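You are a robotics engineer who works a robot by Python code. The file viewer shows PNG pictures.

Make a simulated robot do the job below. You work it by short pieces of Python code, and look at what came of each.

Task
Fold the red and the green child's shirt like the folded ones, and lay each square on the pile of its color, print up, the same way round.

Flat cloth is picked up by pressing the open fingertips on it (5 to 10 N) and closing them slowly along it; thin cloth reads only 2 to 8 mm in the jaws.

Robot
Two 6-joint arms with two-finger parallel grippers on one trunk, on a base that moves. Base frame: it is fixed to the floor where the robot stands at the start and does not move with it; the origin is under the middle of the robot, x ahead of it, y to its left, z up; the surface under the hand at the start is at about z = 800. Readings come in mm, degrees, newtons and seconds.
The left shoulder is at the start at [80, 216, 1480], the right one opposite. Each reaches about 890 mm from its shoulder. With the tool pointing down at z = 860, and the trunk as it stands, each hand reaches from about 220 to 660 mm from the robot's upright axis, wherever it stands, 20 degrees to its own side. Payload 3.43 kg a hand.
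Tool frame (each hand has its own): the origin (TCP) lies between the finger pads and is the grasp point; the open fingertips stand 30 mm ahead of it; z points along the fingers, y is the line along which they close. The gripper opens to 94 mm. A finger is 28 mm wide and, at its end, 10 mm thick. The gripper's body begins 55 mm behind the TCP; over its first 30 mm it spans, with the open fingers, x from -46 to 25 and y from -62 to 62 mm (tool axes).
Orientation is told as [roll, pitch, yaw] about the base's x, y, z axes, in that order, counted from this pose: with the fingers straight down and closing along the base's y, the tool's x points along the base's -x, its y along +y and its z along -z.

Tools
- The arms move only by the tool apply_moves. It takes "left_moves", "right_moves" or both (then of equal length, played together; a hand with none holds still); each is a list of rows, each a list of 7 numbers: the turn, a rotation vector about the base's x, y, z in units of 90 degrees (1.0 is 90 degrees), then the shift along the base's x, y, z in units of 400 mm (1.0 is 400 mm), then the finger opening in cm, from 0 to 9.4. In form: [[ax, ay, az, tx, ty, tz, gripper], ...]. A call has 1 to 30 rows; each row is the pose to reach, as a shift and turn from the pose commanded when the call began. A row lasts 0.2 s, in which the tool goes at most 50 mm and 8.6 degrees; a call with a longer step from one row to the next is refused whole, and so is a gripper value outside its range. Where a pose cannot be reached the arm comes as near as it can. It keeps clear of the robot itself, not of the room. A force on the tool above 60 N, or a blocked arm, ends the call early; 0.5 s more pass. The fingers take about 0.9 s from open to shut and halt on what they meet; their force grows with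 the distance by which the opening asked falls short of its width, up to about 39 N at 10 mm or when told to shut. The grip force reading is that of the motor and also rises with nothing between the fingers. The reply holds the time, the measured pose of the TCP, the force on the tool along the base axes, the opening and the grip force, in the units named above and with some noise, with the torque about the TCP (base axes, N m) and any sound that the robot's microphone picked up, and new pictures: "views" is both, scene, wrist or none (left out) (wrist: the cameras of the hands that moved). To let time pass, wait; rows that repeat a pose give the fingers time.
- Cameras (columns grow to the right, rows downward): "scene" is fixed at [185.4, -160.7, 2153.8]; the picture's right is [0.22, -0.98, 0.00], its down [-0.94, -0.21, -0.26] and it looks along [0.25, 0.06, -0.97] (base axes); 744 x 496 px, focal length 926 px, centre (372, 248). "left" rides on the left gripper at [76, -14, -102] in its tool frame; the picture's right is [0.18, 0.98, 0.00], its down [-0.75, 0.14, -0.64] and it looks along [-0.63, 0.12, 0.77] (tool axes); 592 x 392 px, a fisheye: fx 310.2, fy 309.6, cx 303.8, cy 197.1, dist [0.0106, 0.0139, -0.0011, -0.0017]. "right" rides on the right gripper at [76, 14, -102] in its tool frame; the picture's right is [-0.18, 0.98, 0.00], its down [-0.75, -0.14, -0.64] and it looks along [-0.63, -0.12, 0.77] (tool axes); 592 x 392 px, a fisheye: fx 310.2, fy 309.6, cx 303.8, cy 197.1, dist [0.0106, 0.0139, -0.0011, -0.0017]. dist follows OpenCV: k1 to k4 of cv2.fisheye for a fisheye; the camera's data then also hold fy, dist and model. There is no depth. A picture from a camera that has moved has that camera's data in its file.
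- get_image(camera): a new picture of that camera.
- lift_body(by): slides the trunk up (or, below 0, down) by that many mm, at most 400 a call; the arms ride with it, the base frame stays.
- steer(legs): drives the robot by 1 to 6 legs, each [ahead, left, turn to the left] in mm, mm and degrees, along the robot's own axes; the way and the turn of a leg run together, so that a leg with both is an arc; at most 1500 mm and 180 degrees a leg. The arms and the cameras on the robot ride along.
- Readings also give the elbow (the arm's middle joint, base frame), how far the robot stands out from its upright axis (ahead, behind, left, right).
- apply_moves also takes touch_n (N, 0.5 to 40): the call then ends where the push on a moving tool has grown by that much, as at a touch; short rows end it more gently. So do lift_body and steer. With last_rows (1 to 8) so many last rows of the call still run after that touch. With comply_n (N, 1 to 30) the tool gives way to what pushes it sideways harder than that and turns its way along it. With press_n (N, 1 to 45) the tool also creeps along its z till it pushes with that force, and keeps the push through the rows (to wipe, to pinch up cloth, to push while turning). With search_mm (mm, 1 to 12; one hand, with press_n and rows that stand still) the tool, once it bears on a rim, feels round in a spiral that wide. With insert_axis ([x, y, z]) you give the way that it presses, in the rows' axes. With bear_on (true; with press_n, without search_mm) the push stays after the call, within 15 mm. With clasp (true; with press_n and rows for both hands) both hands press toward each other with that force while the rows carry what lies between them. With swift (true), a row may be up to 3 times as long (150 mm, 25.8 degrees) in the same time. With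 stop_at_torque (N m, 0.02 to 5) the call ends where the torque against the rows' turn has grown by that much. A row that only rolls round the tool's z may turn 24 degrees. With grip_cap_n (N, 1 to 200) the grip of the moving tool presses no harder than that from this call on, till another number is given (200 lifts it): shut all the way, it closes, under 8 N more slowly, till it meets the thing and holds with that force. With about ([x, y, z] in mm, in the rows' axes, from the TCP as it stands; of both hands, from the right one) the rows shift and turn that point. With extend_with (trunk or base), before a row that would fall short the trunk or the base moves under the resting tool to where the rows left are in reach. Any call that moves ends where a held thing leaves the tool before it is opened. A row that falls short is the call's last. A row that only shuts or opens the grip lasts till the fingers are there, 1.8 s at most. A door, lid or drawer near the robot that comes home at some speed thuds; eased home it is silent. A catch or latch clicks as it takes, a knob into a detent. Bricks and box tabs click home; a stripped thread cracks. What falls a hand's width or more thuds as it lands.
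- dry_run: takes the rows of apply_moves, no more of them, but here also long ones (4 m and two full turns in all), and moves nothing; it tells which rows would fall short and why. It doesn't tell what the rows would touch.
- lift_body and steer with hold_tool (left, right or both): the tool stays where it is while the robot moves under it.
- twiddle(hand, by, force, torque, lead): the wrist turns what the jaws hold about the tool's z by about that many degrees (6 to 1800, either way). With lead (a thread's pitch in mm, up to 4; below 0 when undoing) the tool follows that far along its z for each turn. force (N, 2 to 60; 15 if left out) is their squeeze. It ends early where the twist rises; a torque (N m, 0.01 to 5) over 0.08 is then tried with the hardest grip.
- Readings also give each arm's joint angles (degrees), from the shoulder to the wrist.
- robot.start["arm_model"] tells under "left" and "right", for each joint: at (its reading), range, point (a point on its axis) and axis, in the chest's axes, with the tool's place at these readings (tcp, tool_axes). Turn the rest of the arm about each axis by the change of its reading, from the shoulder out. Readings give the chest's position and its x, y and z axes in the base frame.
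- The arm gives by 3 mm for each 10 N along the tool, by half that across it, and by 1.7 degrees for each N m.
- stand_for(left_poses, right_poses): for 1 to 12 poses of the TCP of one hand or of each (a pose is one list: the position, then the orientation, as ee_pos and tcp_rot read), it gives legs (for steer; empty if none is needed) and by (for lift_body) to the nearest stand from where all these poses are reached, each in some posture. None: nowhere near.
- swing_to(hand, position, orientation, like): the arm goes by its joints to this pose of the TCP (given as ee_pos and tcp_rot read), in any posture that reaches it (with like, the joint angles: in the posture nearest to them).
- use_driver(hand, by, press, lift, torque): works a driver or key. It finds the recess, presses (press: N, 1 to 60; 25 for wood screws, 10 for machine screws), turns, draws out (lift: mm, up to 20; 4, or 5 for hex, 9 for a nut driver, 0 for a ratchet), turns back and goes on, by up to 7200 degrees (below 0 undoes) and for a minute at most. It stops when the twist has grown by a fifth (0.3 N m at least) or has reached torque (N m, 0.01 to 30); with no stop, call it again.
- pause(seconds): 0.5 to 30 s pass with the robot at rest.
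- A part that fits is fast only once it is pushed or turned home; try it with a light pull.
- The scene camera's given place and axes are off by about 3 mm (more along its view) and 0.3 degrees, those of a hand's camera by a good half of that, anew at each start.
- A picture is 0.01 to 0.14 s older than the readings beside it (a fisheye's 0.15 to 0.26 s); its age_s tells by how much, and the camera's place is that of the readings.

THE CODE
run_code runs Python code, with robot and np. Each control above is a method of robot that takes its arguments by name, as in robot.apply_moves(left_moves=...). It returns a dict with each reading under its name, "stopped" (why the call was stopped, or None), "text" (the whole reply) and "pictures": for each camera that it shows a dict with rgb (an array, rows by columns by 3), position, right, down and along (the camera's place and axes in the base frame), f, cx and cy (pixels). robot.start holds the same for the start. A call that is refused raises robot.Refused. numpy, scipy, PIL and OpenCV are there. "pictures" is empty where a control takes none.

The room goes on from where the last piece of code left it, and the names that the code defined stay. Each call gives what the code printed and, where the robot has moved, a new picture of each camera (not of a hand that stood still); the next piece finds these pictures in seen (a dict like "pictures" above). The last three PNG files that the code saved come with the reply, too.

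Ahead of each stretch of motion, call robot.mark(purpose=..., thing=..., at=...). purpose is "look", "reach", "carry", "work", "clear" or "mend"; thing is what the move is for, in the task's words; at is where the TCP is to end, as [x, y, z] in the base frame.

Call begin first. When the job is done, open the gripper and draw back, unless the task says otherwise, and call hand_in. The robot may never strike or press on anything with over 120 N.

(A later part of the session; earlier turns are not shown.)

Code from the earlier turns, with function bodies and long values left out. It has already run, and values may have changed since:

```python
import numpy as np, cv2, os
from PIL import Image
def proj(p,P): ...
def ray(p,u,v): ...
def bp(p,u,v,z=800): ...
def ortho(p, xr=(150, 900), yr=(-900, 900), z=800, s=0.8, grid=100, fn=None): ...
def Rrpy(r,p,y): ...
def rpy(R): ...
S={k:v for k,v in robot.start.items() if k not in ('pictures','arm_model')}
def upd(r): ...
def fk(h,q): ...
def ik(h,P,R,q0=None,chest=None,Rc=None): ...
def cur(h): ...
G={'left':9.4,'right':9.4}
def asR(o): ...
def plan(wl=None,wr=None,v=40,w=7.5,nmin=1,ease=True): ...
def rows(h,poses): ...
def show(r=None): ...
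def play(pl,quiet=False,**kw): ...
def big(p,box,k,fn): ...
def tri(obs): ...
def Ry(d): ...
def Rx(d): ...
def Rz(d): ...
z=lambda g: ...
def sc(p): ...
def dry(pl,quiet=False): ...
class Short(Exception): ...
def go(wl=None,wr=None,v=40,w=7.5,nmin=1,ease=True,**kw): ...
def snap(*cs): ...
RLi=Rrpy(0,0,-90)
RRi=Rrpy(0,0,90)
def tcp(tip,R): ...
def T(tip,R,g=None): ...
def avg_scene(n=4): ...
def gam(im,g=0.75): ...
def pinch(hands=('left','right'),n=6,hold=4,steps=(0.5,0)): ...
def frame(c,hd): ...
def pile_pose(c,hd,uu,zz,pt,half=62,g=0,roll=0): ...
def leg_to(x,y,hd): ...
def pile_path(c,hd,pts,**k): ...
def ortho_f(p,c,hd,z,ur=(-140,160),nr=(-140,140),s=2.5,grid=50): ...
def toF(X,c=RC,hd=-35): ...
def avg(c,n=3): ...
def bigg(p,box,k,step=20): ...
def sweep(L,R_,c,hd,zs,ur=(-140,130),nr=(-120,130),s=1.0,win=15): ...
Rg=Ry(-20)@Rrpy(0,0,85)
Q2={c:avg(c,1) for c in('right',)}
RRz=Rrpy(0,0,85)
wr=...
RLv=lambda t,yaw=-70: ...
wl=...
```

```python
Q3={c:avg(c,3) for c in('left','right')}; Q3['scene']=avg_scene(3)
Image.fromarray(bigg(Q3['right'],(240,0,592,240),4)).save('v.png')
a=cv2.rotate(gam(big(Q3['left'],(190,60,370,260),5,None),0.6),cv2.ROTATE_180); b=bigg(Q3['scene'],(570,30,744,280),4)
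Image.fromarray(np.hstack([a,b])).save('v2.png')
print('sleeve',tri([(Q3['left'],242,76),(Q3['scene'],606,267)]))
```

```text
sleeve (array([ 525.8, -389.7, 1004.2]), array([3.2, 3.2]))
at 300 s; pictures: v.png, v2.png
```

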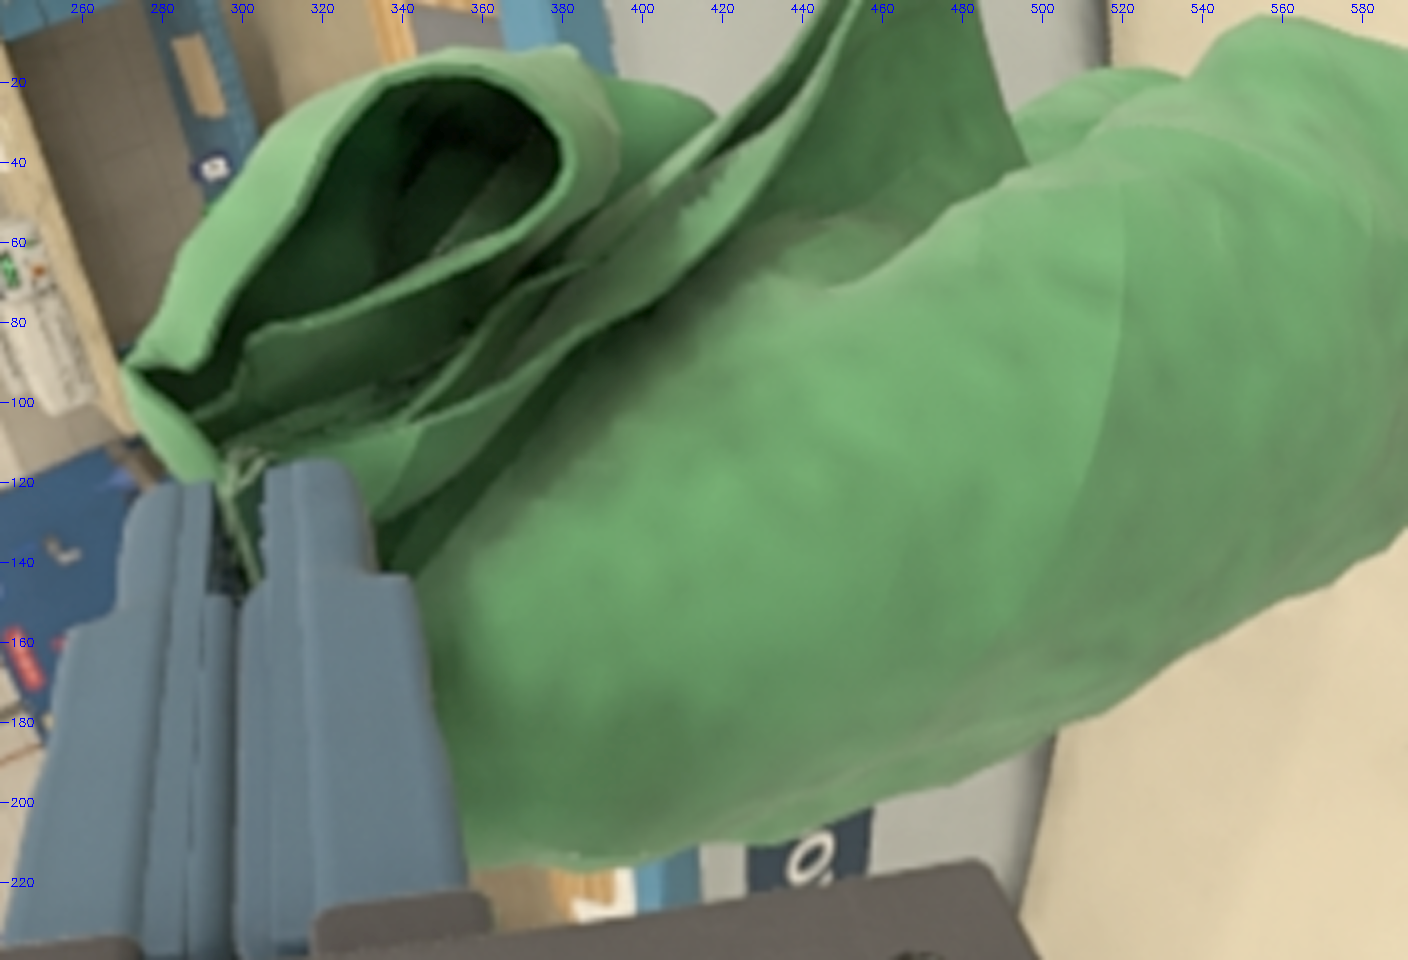

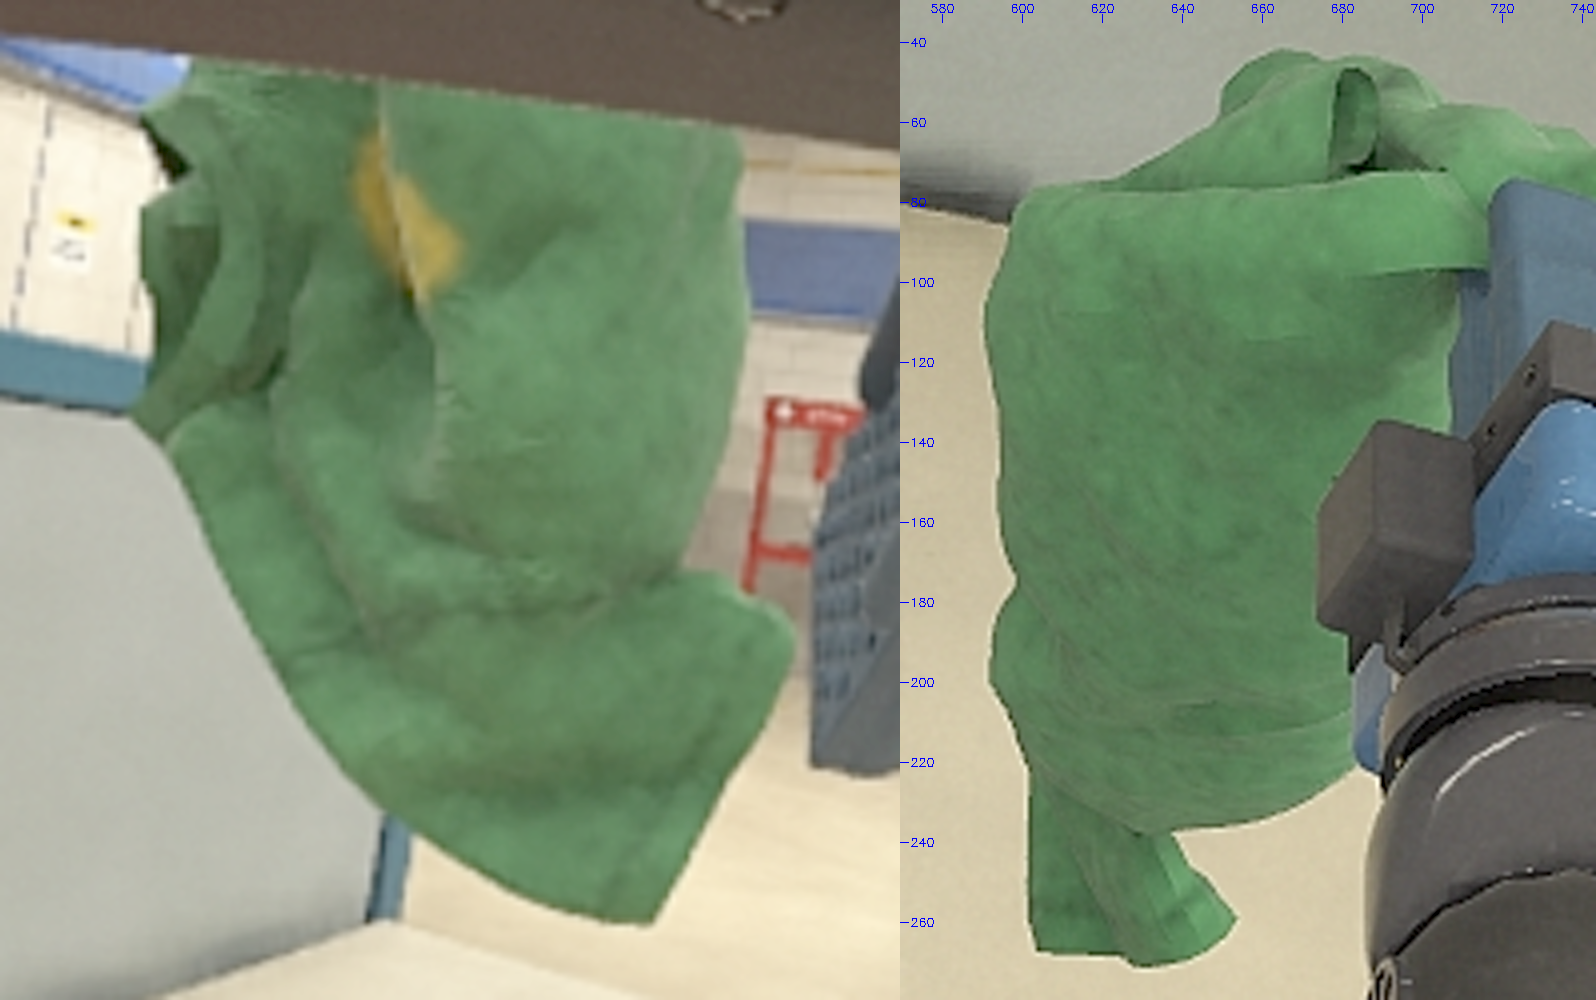

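```python
robot.mark(purpose='work',thing='the green shirt (spread it)',at=[560,-420,860])
wr=[T((605,-250,1310),Ry(-58)@RRz,0),T((600,-90,1215),Ry(-45)@RRz,0),T((590,-130,1110),Ry(-33)@RRz,0),T((575,-270,965),Ry(-18)@RRz,0),T((565,-370,870),Ry(-8)@RRz,0),T((560,-430,835),Ry(-3)@RRz,0)]
wl=[((420,60,1100),RLv(40,-50),9.4),((380,170,1050),RLv(25,-40),9.4),((380,180,1030),RLv(20,-40),9.4),((390,170,1010),RLv(16,-40),9.4),((400,160,1000),RLv(13,-40),9.4),((405,155,995),RLv(12,-40),9.4)]
go(wl,wr,v=[36,32,26,28,26,22])
```

```text
32 rows; left hand would fall short: row 1, 2, 3, 4, 5, 6, 7, 8, 9, 10, 11, 12 (row 1: joint 5 at its end (1 is at the shoulder); short by 17.0 mm and 2.0 degrees; another posture of the arm reaches the last pose; with extend_with the robot looks for a place from which the rows are in reach)
Traceback (most recent call last):
  File "code80", line 5, in <module>
    go(wl,wr,v=[36,32,26,28,26,22])
    ~~^^^^^^^^^^^^^^^^^^^^^^^^^^^^^
  File "code21", line 12, in go
    if not dry(pl,True): raise Short()
                         ^^^^^^^^^^^^^
Short
at 300 s; pictures: scene
```

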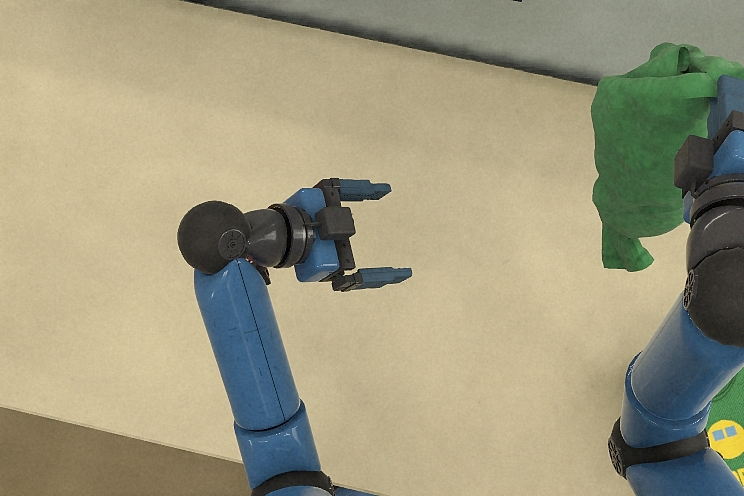

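```python
wl=[((440,-10,1045),RLv(36,-35),9.4),((410,110,990),RLv(18,-25),9.4),((405,130,975),RLv(14,-28),9.4),((410,125,965),RLv(11,-32),9.4),((420,115,955),RLv(9,-36),9.4),((425,110,950),RLv(8,-38),9.4)]
go(wl,wr,v=[36,32,26,28,26,22])
Q4={c:avg(c,2) for c in('left','right')}; Q4['scene']=avg_scene(4)
Image.fromarray(gam(ortho(Q4['scene'],xr=(330,830),yr=(-560,100),z=815,s=2.2,grid=50))).save('v.png')
```

```text
left [424.4, 110.1, 949.9] [-0.1, -8.0, -37.7] F [-0.8, -0.8, 0.2] w 93.8 gf 0.1 q [37.0, 9.0, 0.0, 99.4, 8.1, -106.3, -72.6]
right [558.1, -429.6, 865.2] [-3.2, -0.3, 85.0] F [-1.0, 2.1, 1.0] w 4.5 gf 27.4 q [-14.2, 21.0, 0.0, 67.5, -0.8, -85.4, -70.5]
at 309 s; pictures: scene, right, left, v.png
```

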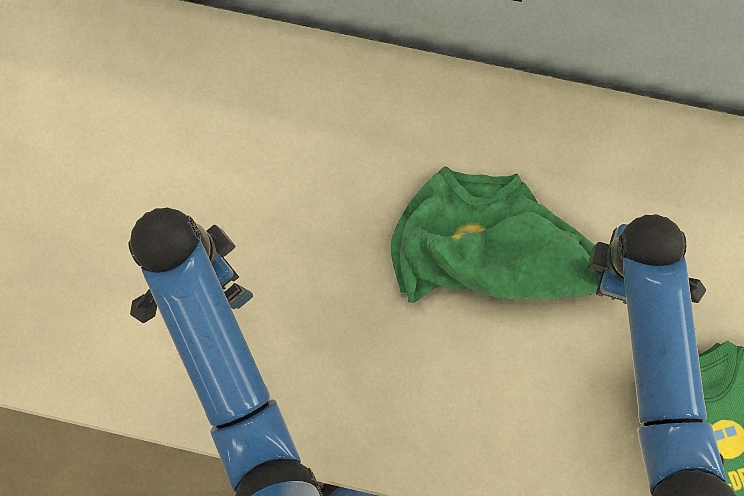

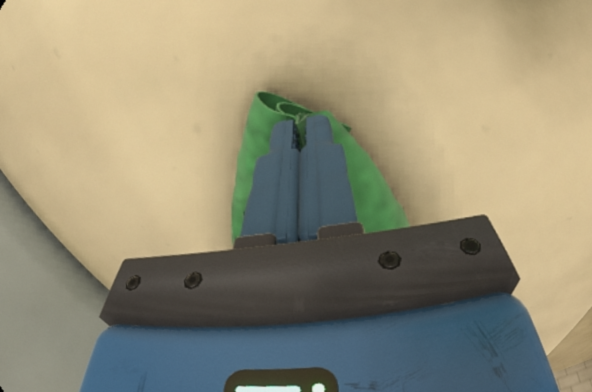

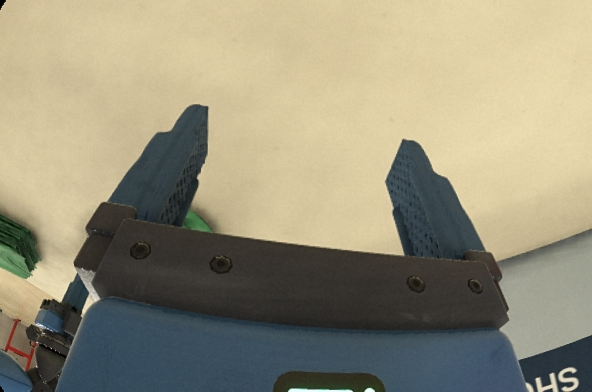

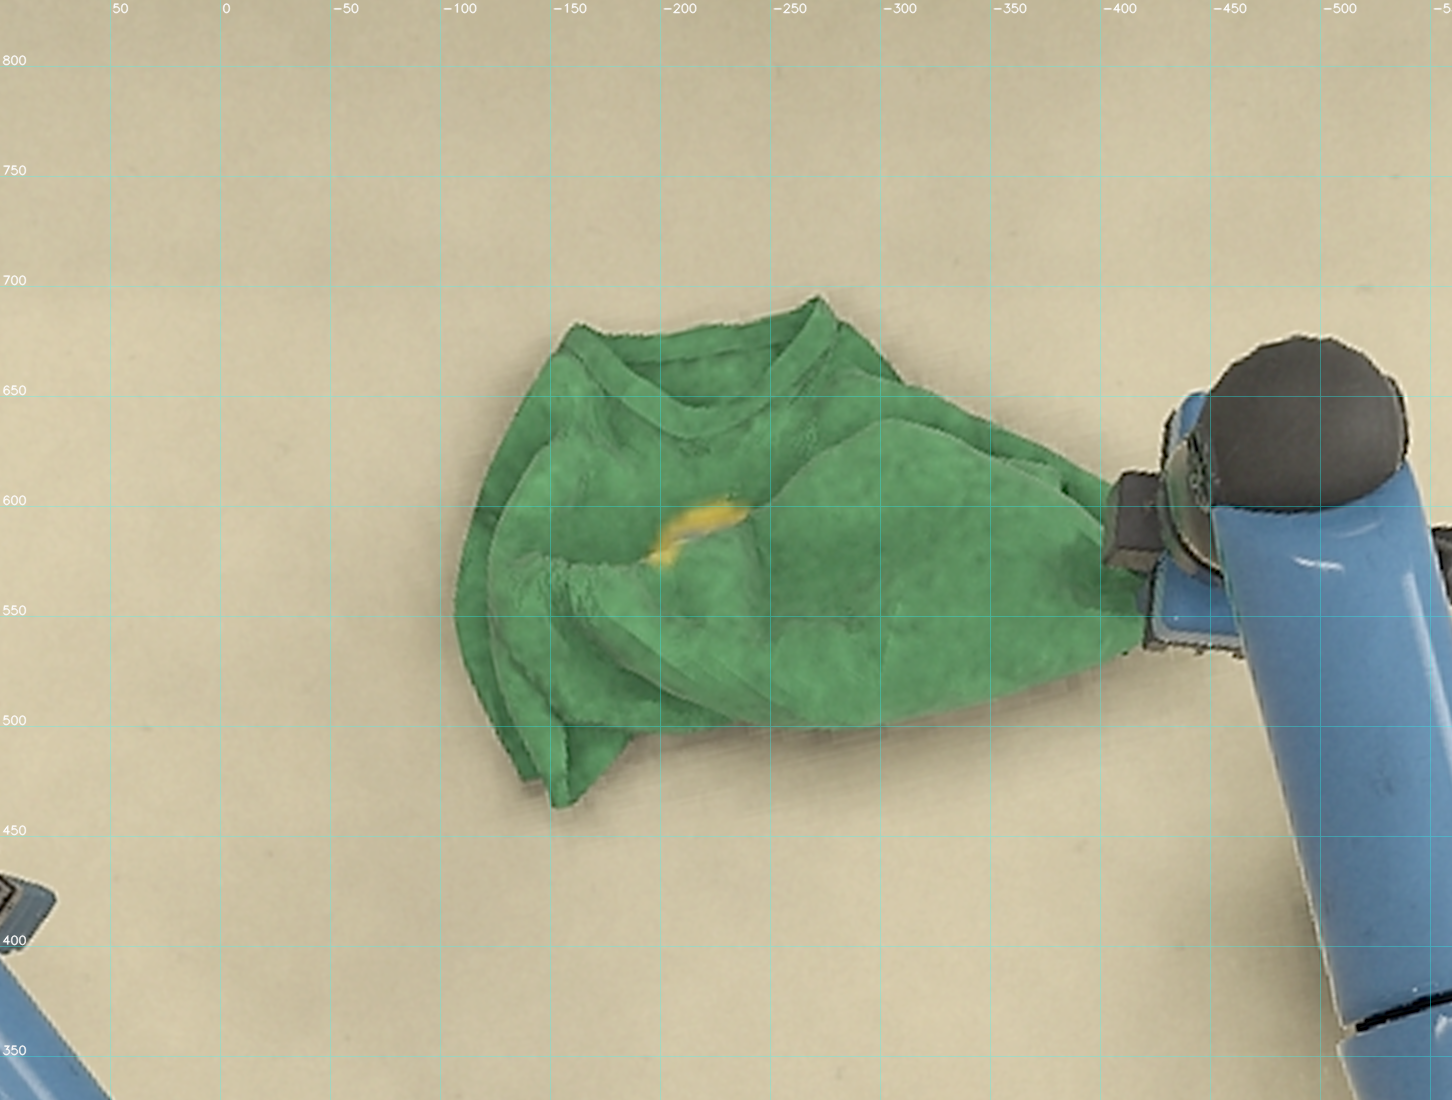

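```python
robot.mark(purpose='reach',thing='the green shirt (shoulders)',at=[668,-295,834])
pR,RRc=cur('right')
go([((430,60,955),RLv(6,-45),8),((470,-60,965),RLv(3,-55),6),((560,-250,985),RLv(0,-50),4.5)],[(pR+[0,-2,1],RRc,3.2),(pR+[0,-30,50],RRc,3.6),((610,-500,990),Rrpy(0,0,55),4)],v=[25,35,40])
r=upd(robot.steer(legs=[leg_to(3,-160,0)])); print(S['robot x, y, heading']); show()
```

```text
left [560.7, -250.2, 984.6] [-0.1, 0.1, -50.4] F [0.4, -1.6, 0.4] w 46.4 gf 0.1 q [-15.6, 24.9, 0.0, 83.2, 0.0, -108.1, -35.1]
right [610.8, -500.7, 988.9] [0.3, 0.0, 55.1] F [-2.2, -0.5, 1.2] w 40.3 gf 0.0 q [-4.9, 30.6, 0.0, 74.6, 0.2, -105.4, -49.8]
[-1.8, -165.4, -0.4]
left [562.4, -90.0, 985.0] [0.0, 0.2, -51.1] F [-1.8, -0.7, 0.6] w 46.4 gf 0.0 q [-15.6, 24.9, 0.0, 83.2, 0.0, -108.1, -35.1]
right [609.4, -341.2, 988.1] [0.4, -0.2, 54.4] F [-1.5, 0.1, 1.0] w 40.3 gf 0.0 q [-4.9, 30.6, 0.0, 74.6, 0.2, -105.3, -49.8]
at 314 s; pictures: scene, right, left
```

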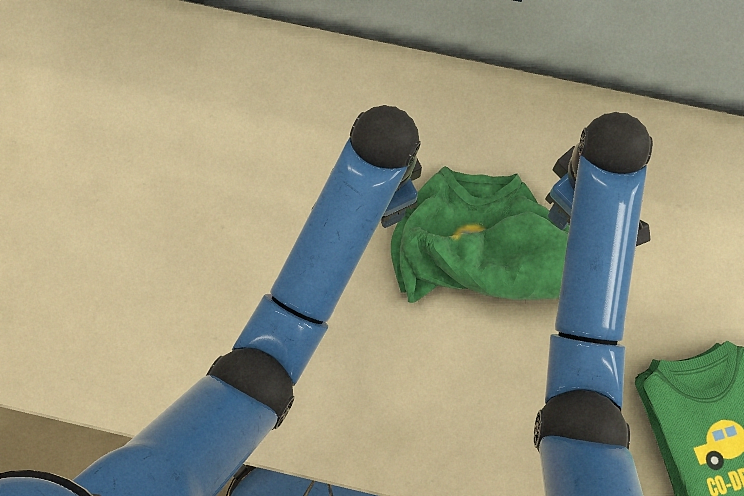

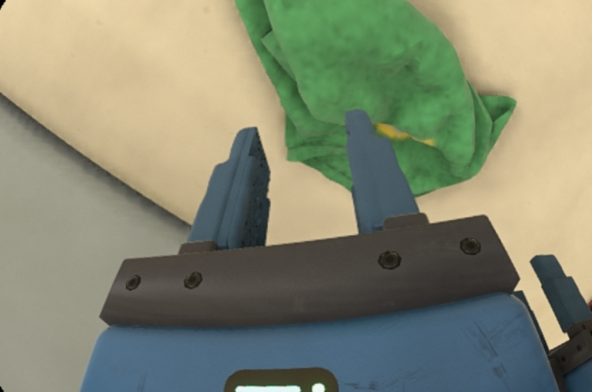

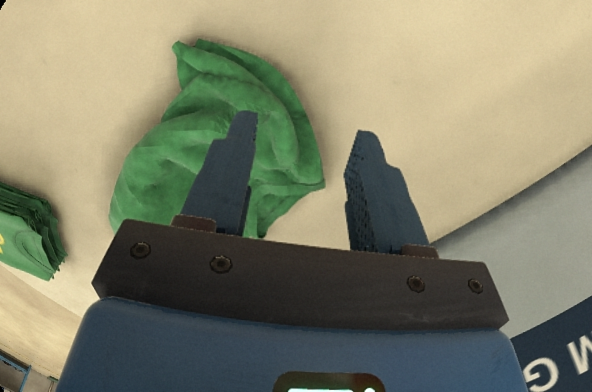

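```python
go([((604,-124,985),(0,0,-30),4.0)],[((660,-293,988),(0,0,45),3.6)],v=25)
upd(robot.lift_body(by=-110)); show()
Q5={c:avg(c,2) for c in('left','right')}
a=ortho(Q5['left'],xr=(530,720),yr=(-240,-60),z=808,s=4,grid=20); b=ortho(Q5['right'],xr=(570,760),yr=(-390,-210),z=808,s=4,grid=20)
Image.fromarray(gam(np.hstack([a,b]))).save('v.png')
```

```text
left [603.7, -121.7, 985.1] [-0.1, -0.2, -30.1] F [-1.3, -2.3, 0.5] w 40.3 gf 0.1 q [-17.8, 33.3, 0.0, 69.2, 0.1, -102.3, -11.8]
right [660.0, -289.8, 988.9] [-0.3, 0.2, 44.8] F [-3.6, -1.6, -0.7] w 37.4 gf 0.0 q [-9.5, 41.6, 0.0, 55.2, -0.3, -96.8, -35.9]
left [604.1, -121.4, 875.6] [-0.1, -0.1, -30.0] F [-0.7, -1.4, 0.5] w 40.3 gf 0.0 q [-17.7, 33.5, 0.0, 69.0, 0.2, -102.4, -11.8]
right [659.5, -290.0, 879.3] [-0.3, 0.1, 44.9] F [-1.7, 0.6, 1.1] w 37.4 gf 0.1 q [-9.4, 41.4, 0.0, 55.6, -0.3, -96.9, -36.0]
at 317 s; pictures: scene, right, left, v.png
```

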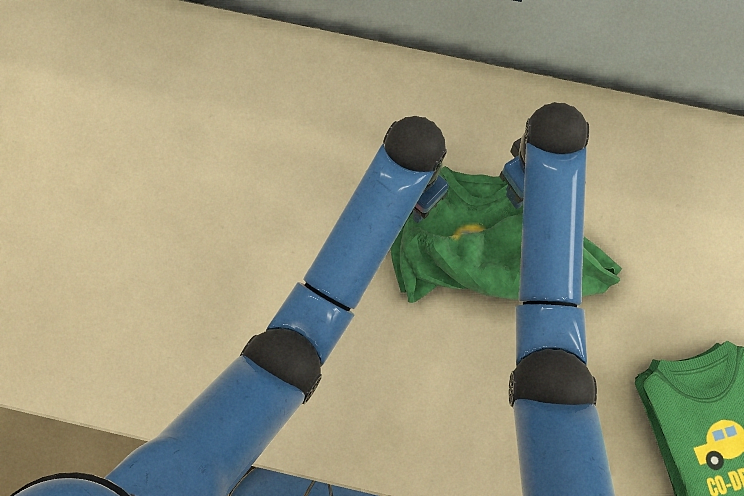

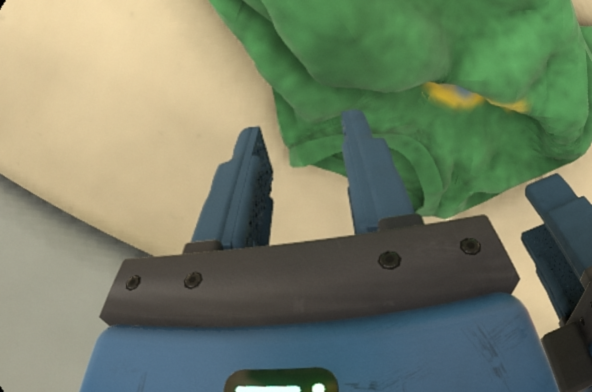

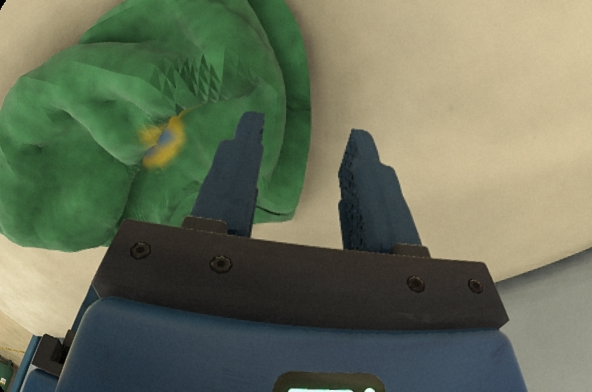

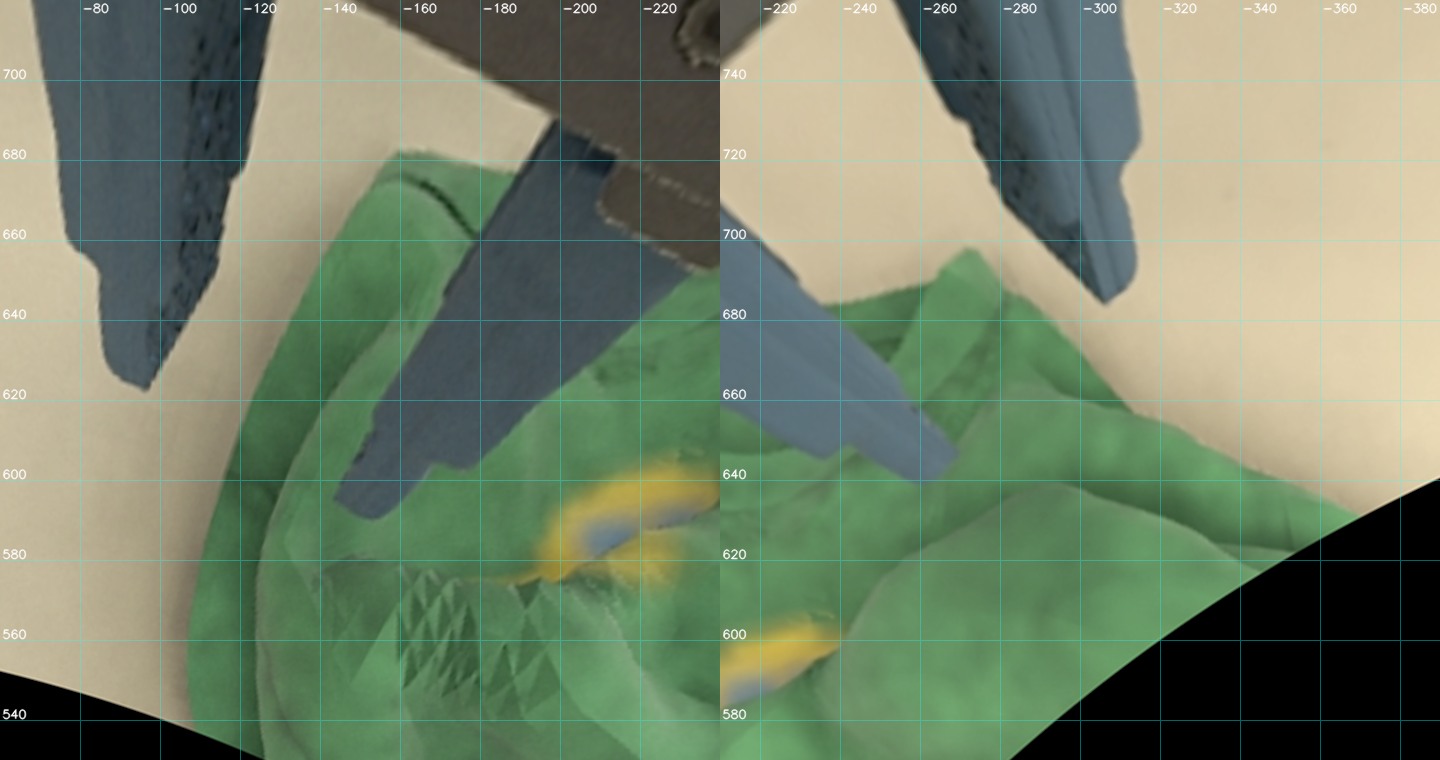

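```python
go([((604,-130,855),(0,0,-25),3.4),((604,-130,836),(0,0,-25),3.4)],[((668,-290,855),(0,0,45),3.0),((668,-290,836),(0,0,45),3.0)],v=[18,10])
pinch(n=5,steps=(0,))
Q5={c:avg(c,1) for c in('left','right')}
Image.fromarray(np.hstack([bigg(Q5['left'],(170,20,420,240),3.4),bigg(Q5['right'],(190,20,440,240),3.4)])).save('v.png')
```

```text
left [603.6, -129.9, 836.0] [-0.2, 0.1, -25.2] F [-0.9, -0.6, 2.6] w 34.2 gf 0.0 q [-18.6, 33.7, 0.0, 61.5, 0.2, -95.3, -6.1]
right [668.4, -289.8, 836.1] [0.3, 0.0, 44.9] F [-1.0, 0.8, 2.3] w 30.4 gf 0.1 q [-9.1, 45.0, 0.0, 41.1, 0.2, -86.2, -36.3]
left [604.2, -130.9, 835.6] [-0.3, -0.2, -25.3] F [-1.3, -3.4, 6.1] w 4.2 gf 39.1 q [-18.6, 33.9, 0.0, 61.0, 0.3, -94.8, -6.2]
right [667.6, -289.8, 833.4] [0.3, -0.2, 44.9] F [-1.3, 2.2, 5.2] w 2.9 gf 39.2 q [-9.1, 45.1, 0.0, 40.3, 0.4, -85.5, -36.4]
dt 2.0
at 320 s; pictures: scene, right, left, v.png
```

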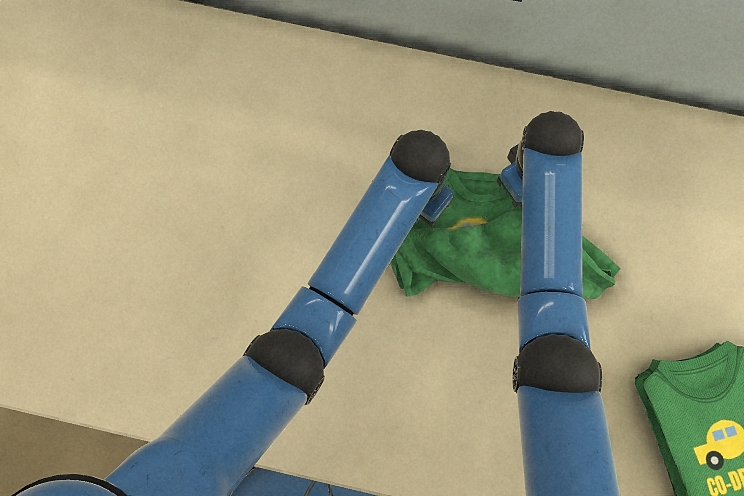

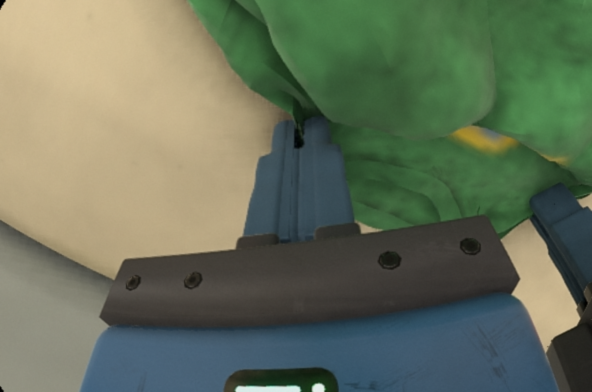

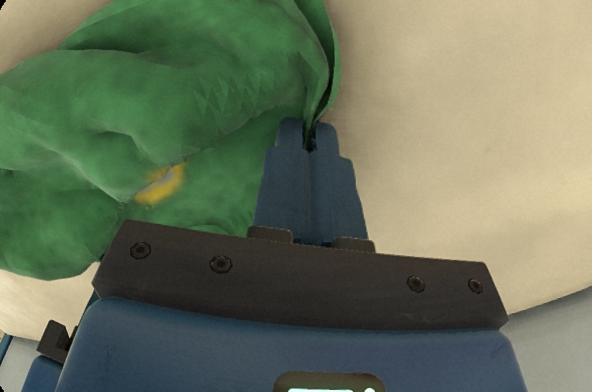

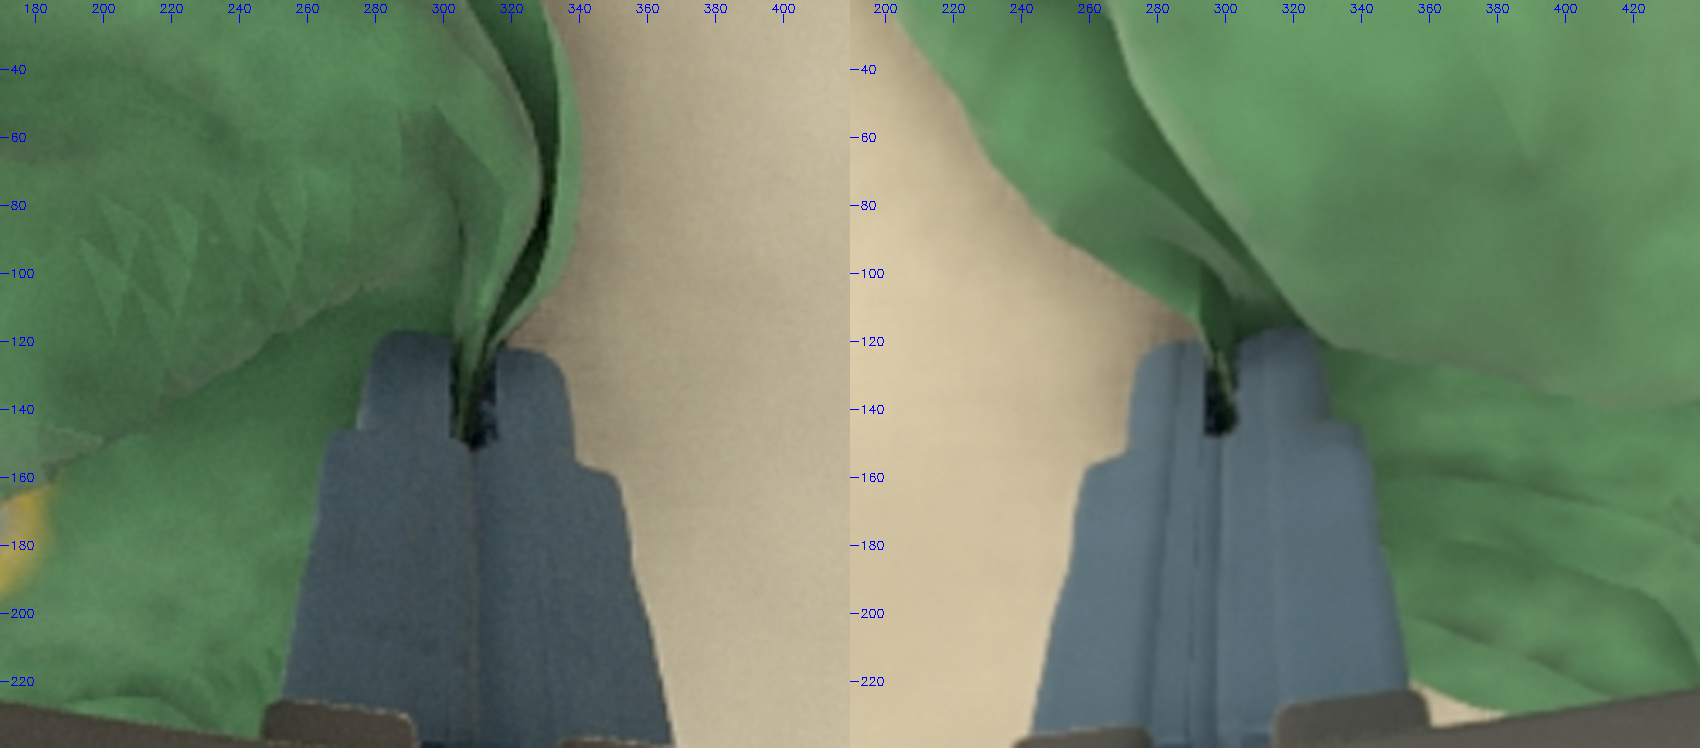

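```python
robot.mark(purpose='work',thing='the green shirt (shake it out)',at=[630,-90,1290])
wl=[T((612,-122,870),Ry(-3)@Rrpy(0,0,-45),0),T((625,-105,1000),Ry(-20)@Rrpy(0,0,-75),0),T((640,-92,1150),Ry(-40)@RLi,0),T((655,-85,1275),Ry(-58)@RLi,0)]
wr=[T((660,-292,870),Ry(-3)@Rrpy(0,0,58),0),T((645,-284,1000),Ry(-20)@Rrpy(0,0,80),0),T((645,-277,1150),Ry(-40)@RRi,0),T((655,-273,1275),Ry(-58)@RRi,0)]
go(wl,wr,v=[22,32,36,30])
Q6={c:avg(c,2) for c in('left','right')}; Q6['scene']=avg_scene(2)
```

```text
left [628.9, -84.9, 1287.8] [58.1, -0.3, -90.0] F [-1.3, -6.1, -0.6] w 3.8 gf 38.7 q [-19.5, 44.6, 0.0, 121.0, -17.6, -108.2, -84.6]
right [629.0, -271.0, 1288.9] [-57.9, 0.3, 90.3] F [-3.0, 5.6, -1.4] w 2.6 gf 39.3 q [-16.6, 44.6, 0.0, 121.8, -14.3, -109.0, -86.4]
at 326 s; pictures: scene, right, left
```

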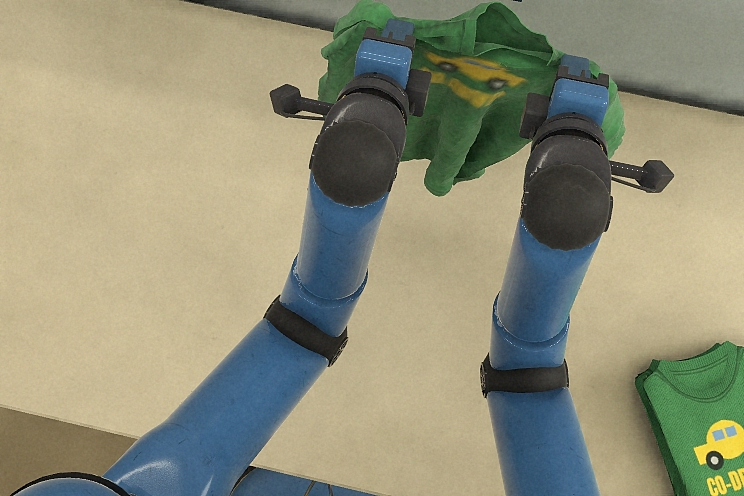

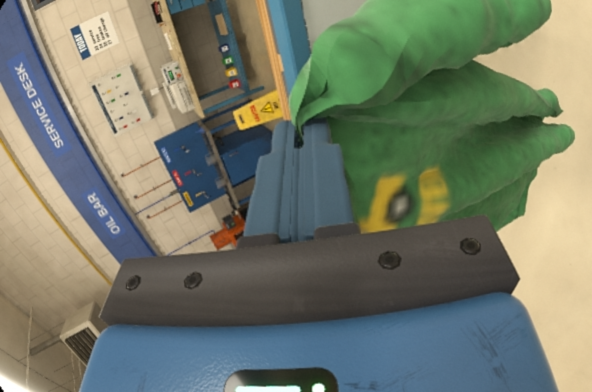

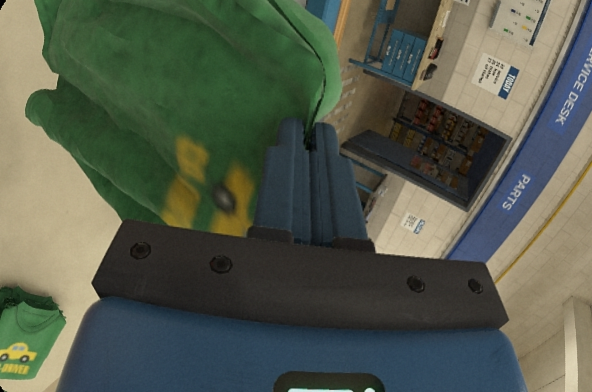

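```python
Image.fromarray(bigg(Q6['scene'],(290,0,650,220),4)).save('v.png')
print(tri([(Q6['scene'],439,193),(Q6['left'],27,110),(Q6['right'],573,137)]))
Image.fromarray(np.hstack([cv2.rotate(gam(big(Q6['left'],(0,0,350,240),3,None)),cv2.ROTATE_90_COUNTERCLOCKWISE),cv2.rotate(gam(big(Q6['right'],(242,0,592,240),3,None)),cv2.ROTATE_90_CLOCKWISE)])).save('v2.png')
```

```text
(array([ 599.3, -159.9,  925.6]), array([2.2, 1.5, 1.6]))
at 326 s; pictures: v.png, v2.png
```

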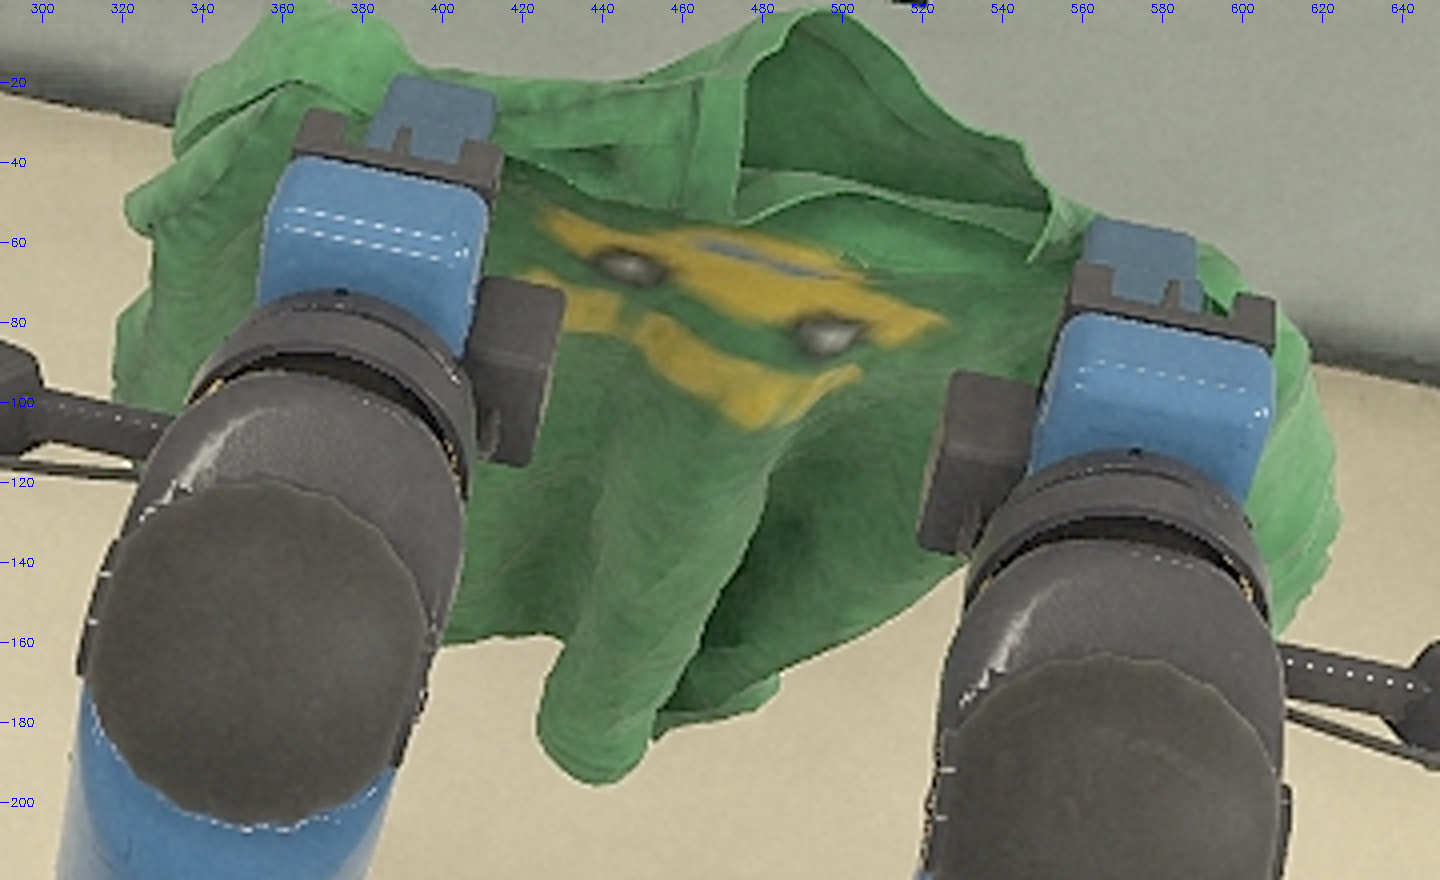

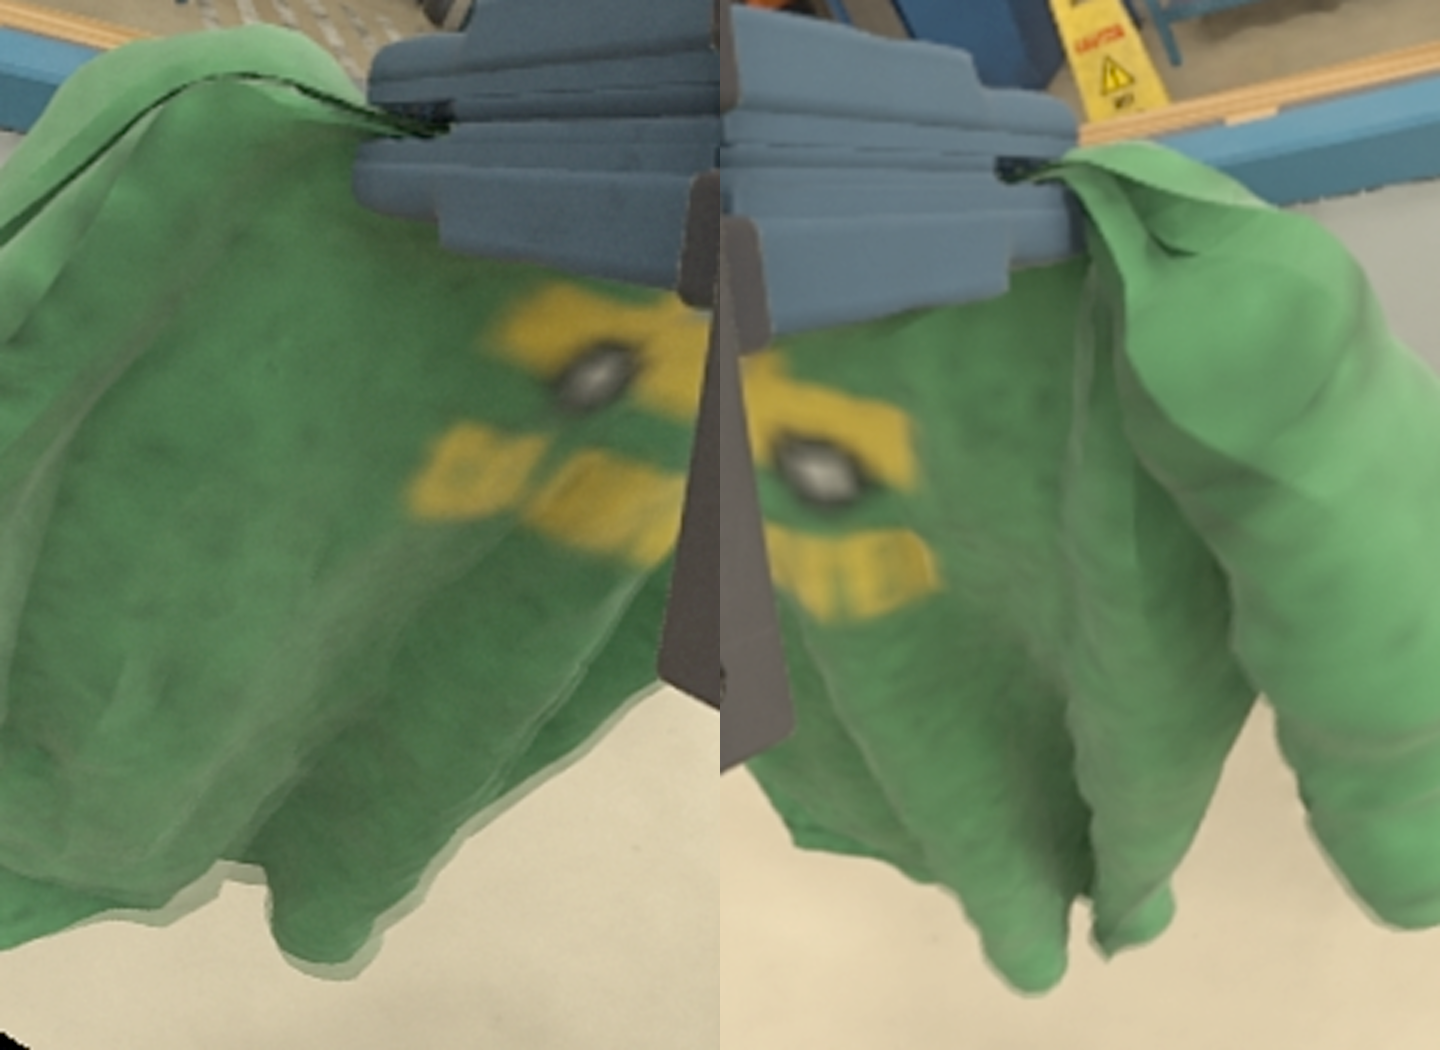

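```python
robot.mark(purpose='work',thing='the green shirt (lay it print down)',at=[270,-40,840])
wp=[(690,1215,-52),(650,1140,-46),(540,1035,-38),(420,920,-30),(335,848,-24),(285,815,-22)]
go([T((x,-42 if i else -60,zz),Ry(pt)@RLi,0) for i,(x,zz,pt) in enumerate(wp)],[T((x,-223 if i else -242,zz),Ry(pt)@RRi,0) for i,(x,zz,pt) in enumerate(wp)],v=[26,28,30,30,24,18])
Q7={c:avg(c,1) for c in('left','right')}; Q7['scene']=avg_scene(3)
Image.fromarray(gam(ortho(Q7['scene'],xr=(190,720),yr=(-450,180),z=808,s=2.1,grid=50))).save('v.png')
```

```text
left [274.7, -42.2, 844.8] [22.6, -0.1, -90.2] F [0.9, -5.3, 2.5] w 3.8 gf 39.3 q [-38.8, -34.1, 0.0, 135.2, -14.1, -83.3, -51.5]
right [275.0, -224.4, 845.0] [-22.5, -0.1, 89.7] F [-0.8, 4.6, 1.3] w 2.6 gf 38.8 q [-53.5, -25.2, 0.0, 130.5, -17.8, -91.3, -39.2]
at 332 s; pictures: scene, right, left, v.png
```

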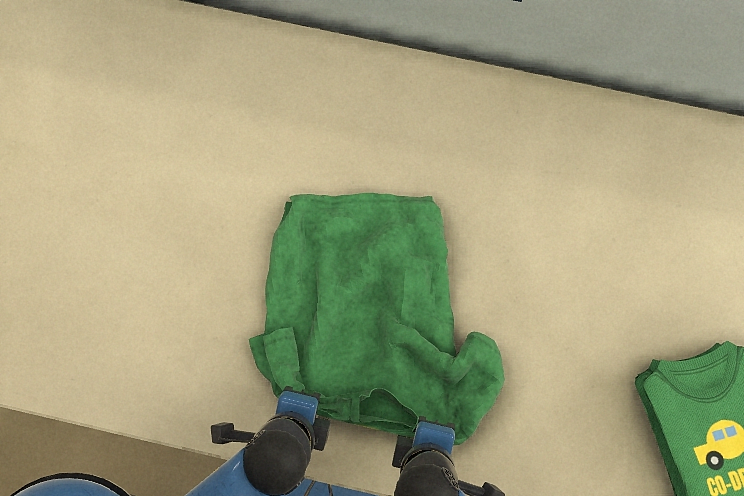

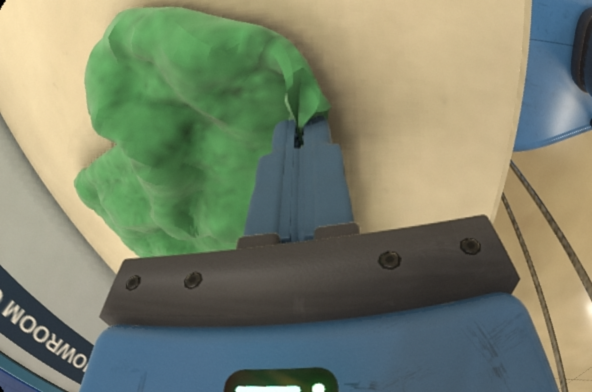

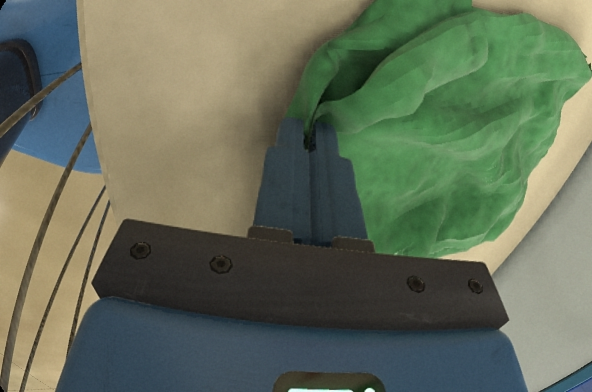

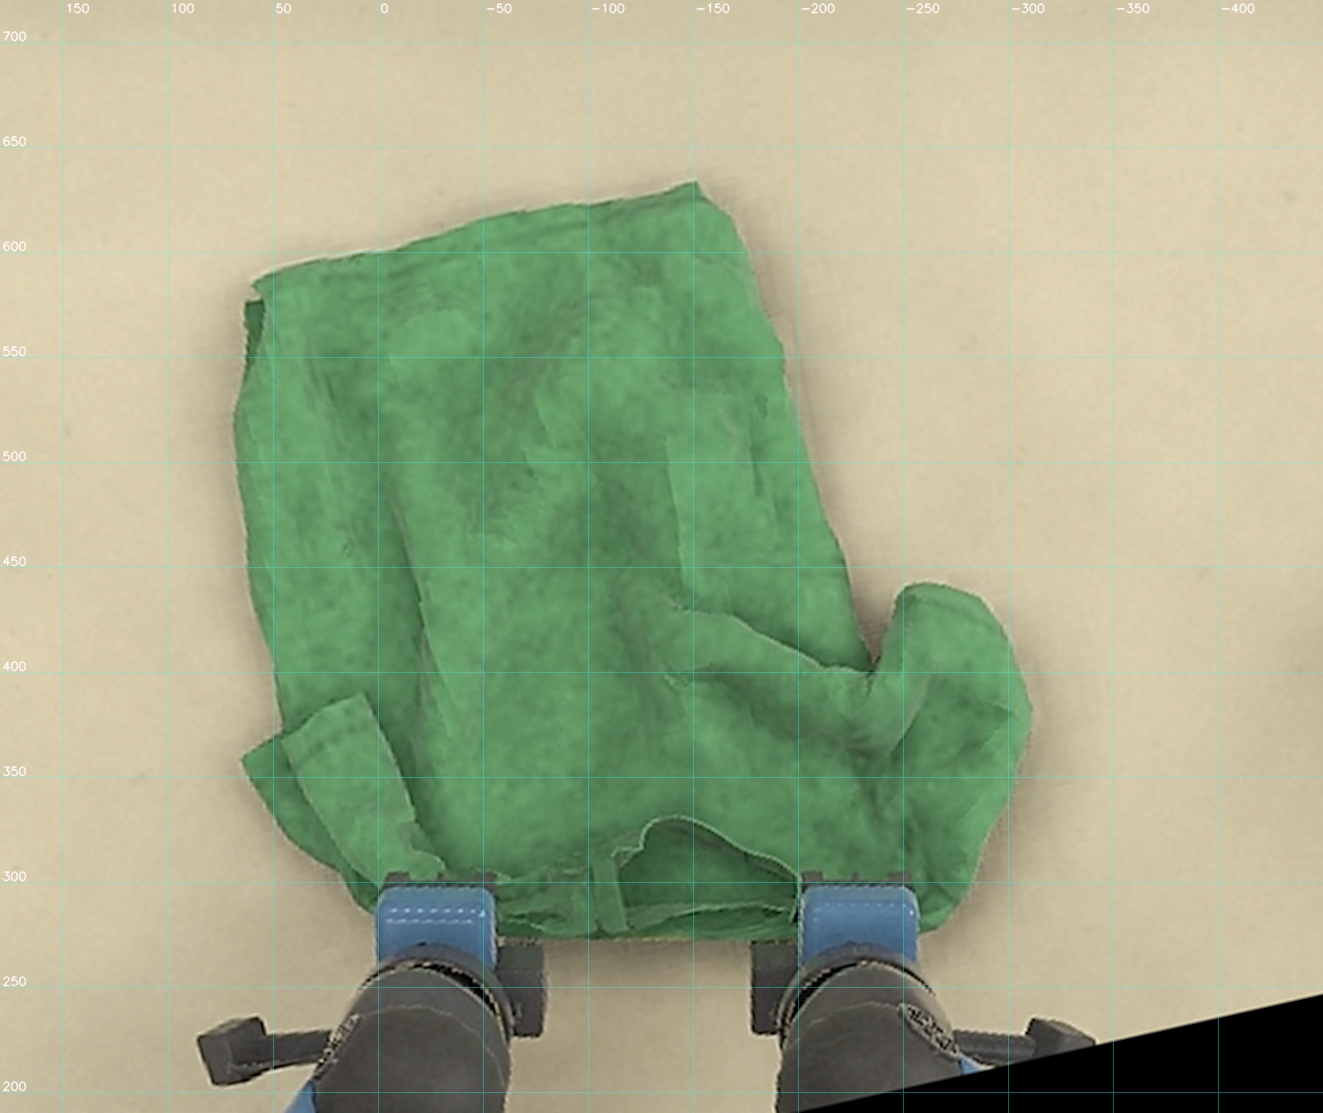

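```python
robot.mark(purpose='clear',thing='the green shirt',at=[330,110,890])
wl=[T((284,-44,816),Ry(-18)@RLi,2.6),T((252,-40,812),Ry(-8)@RLi,2.6),T((245,-20,842),Ry(-10)@RLi,3),T((345,125,865),Ry(-14)@Rrpy(0,0,-70),6)]
wr=[T((284,-222,816),Ry(-18)@RRi,2.6),T((252,-226,812),Ry(-8)@RRi,2.6),T((245,-245,842),Ry(-10)@RRi,3),T((345,-375,868),Ry(-14)@Rrpy(0,0,70),6)]
go(wl,wr,v=[1.2,12,20,36])
Q8={c:avg(c,2) for c in('left','right')}; Q8['scene']=avg_scene(4)
Image.fromarray(gam(ortho(Q8['scene'],xr=(190,680),yr=(-380,130),z=808,s=2.5,grid=50))).save('v.png')
```

```text
left [336.9, 126.4, 893.1] [12.9, -4.5, -70.3] F [-0.7, -2.6, 0.7] w 59.8 gf 0.0 q [20.4, -18.2, 0.0, 136.6, 4.6, -105.3, -88.1]
right [337.8, -376.5, 895.6] [-12.8, -4.5, 70.4] F [-2.6, 0.0, 0.5] w 60.5 gf 0.1 q [-1.6, -19.5, 0.0, 138.0, -0.4, -105.0, -68.9]
at 335 s; pictures: scene, right, left, v.png
```

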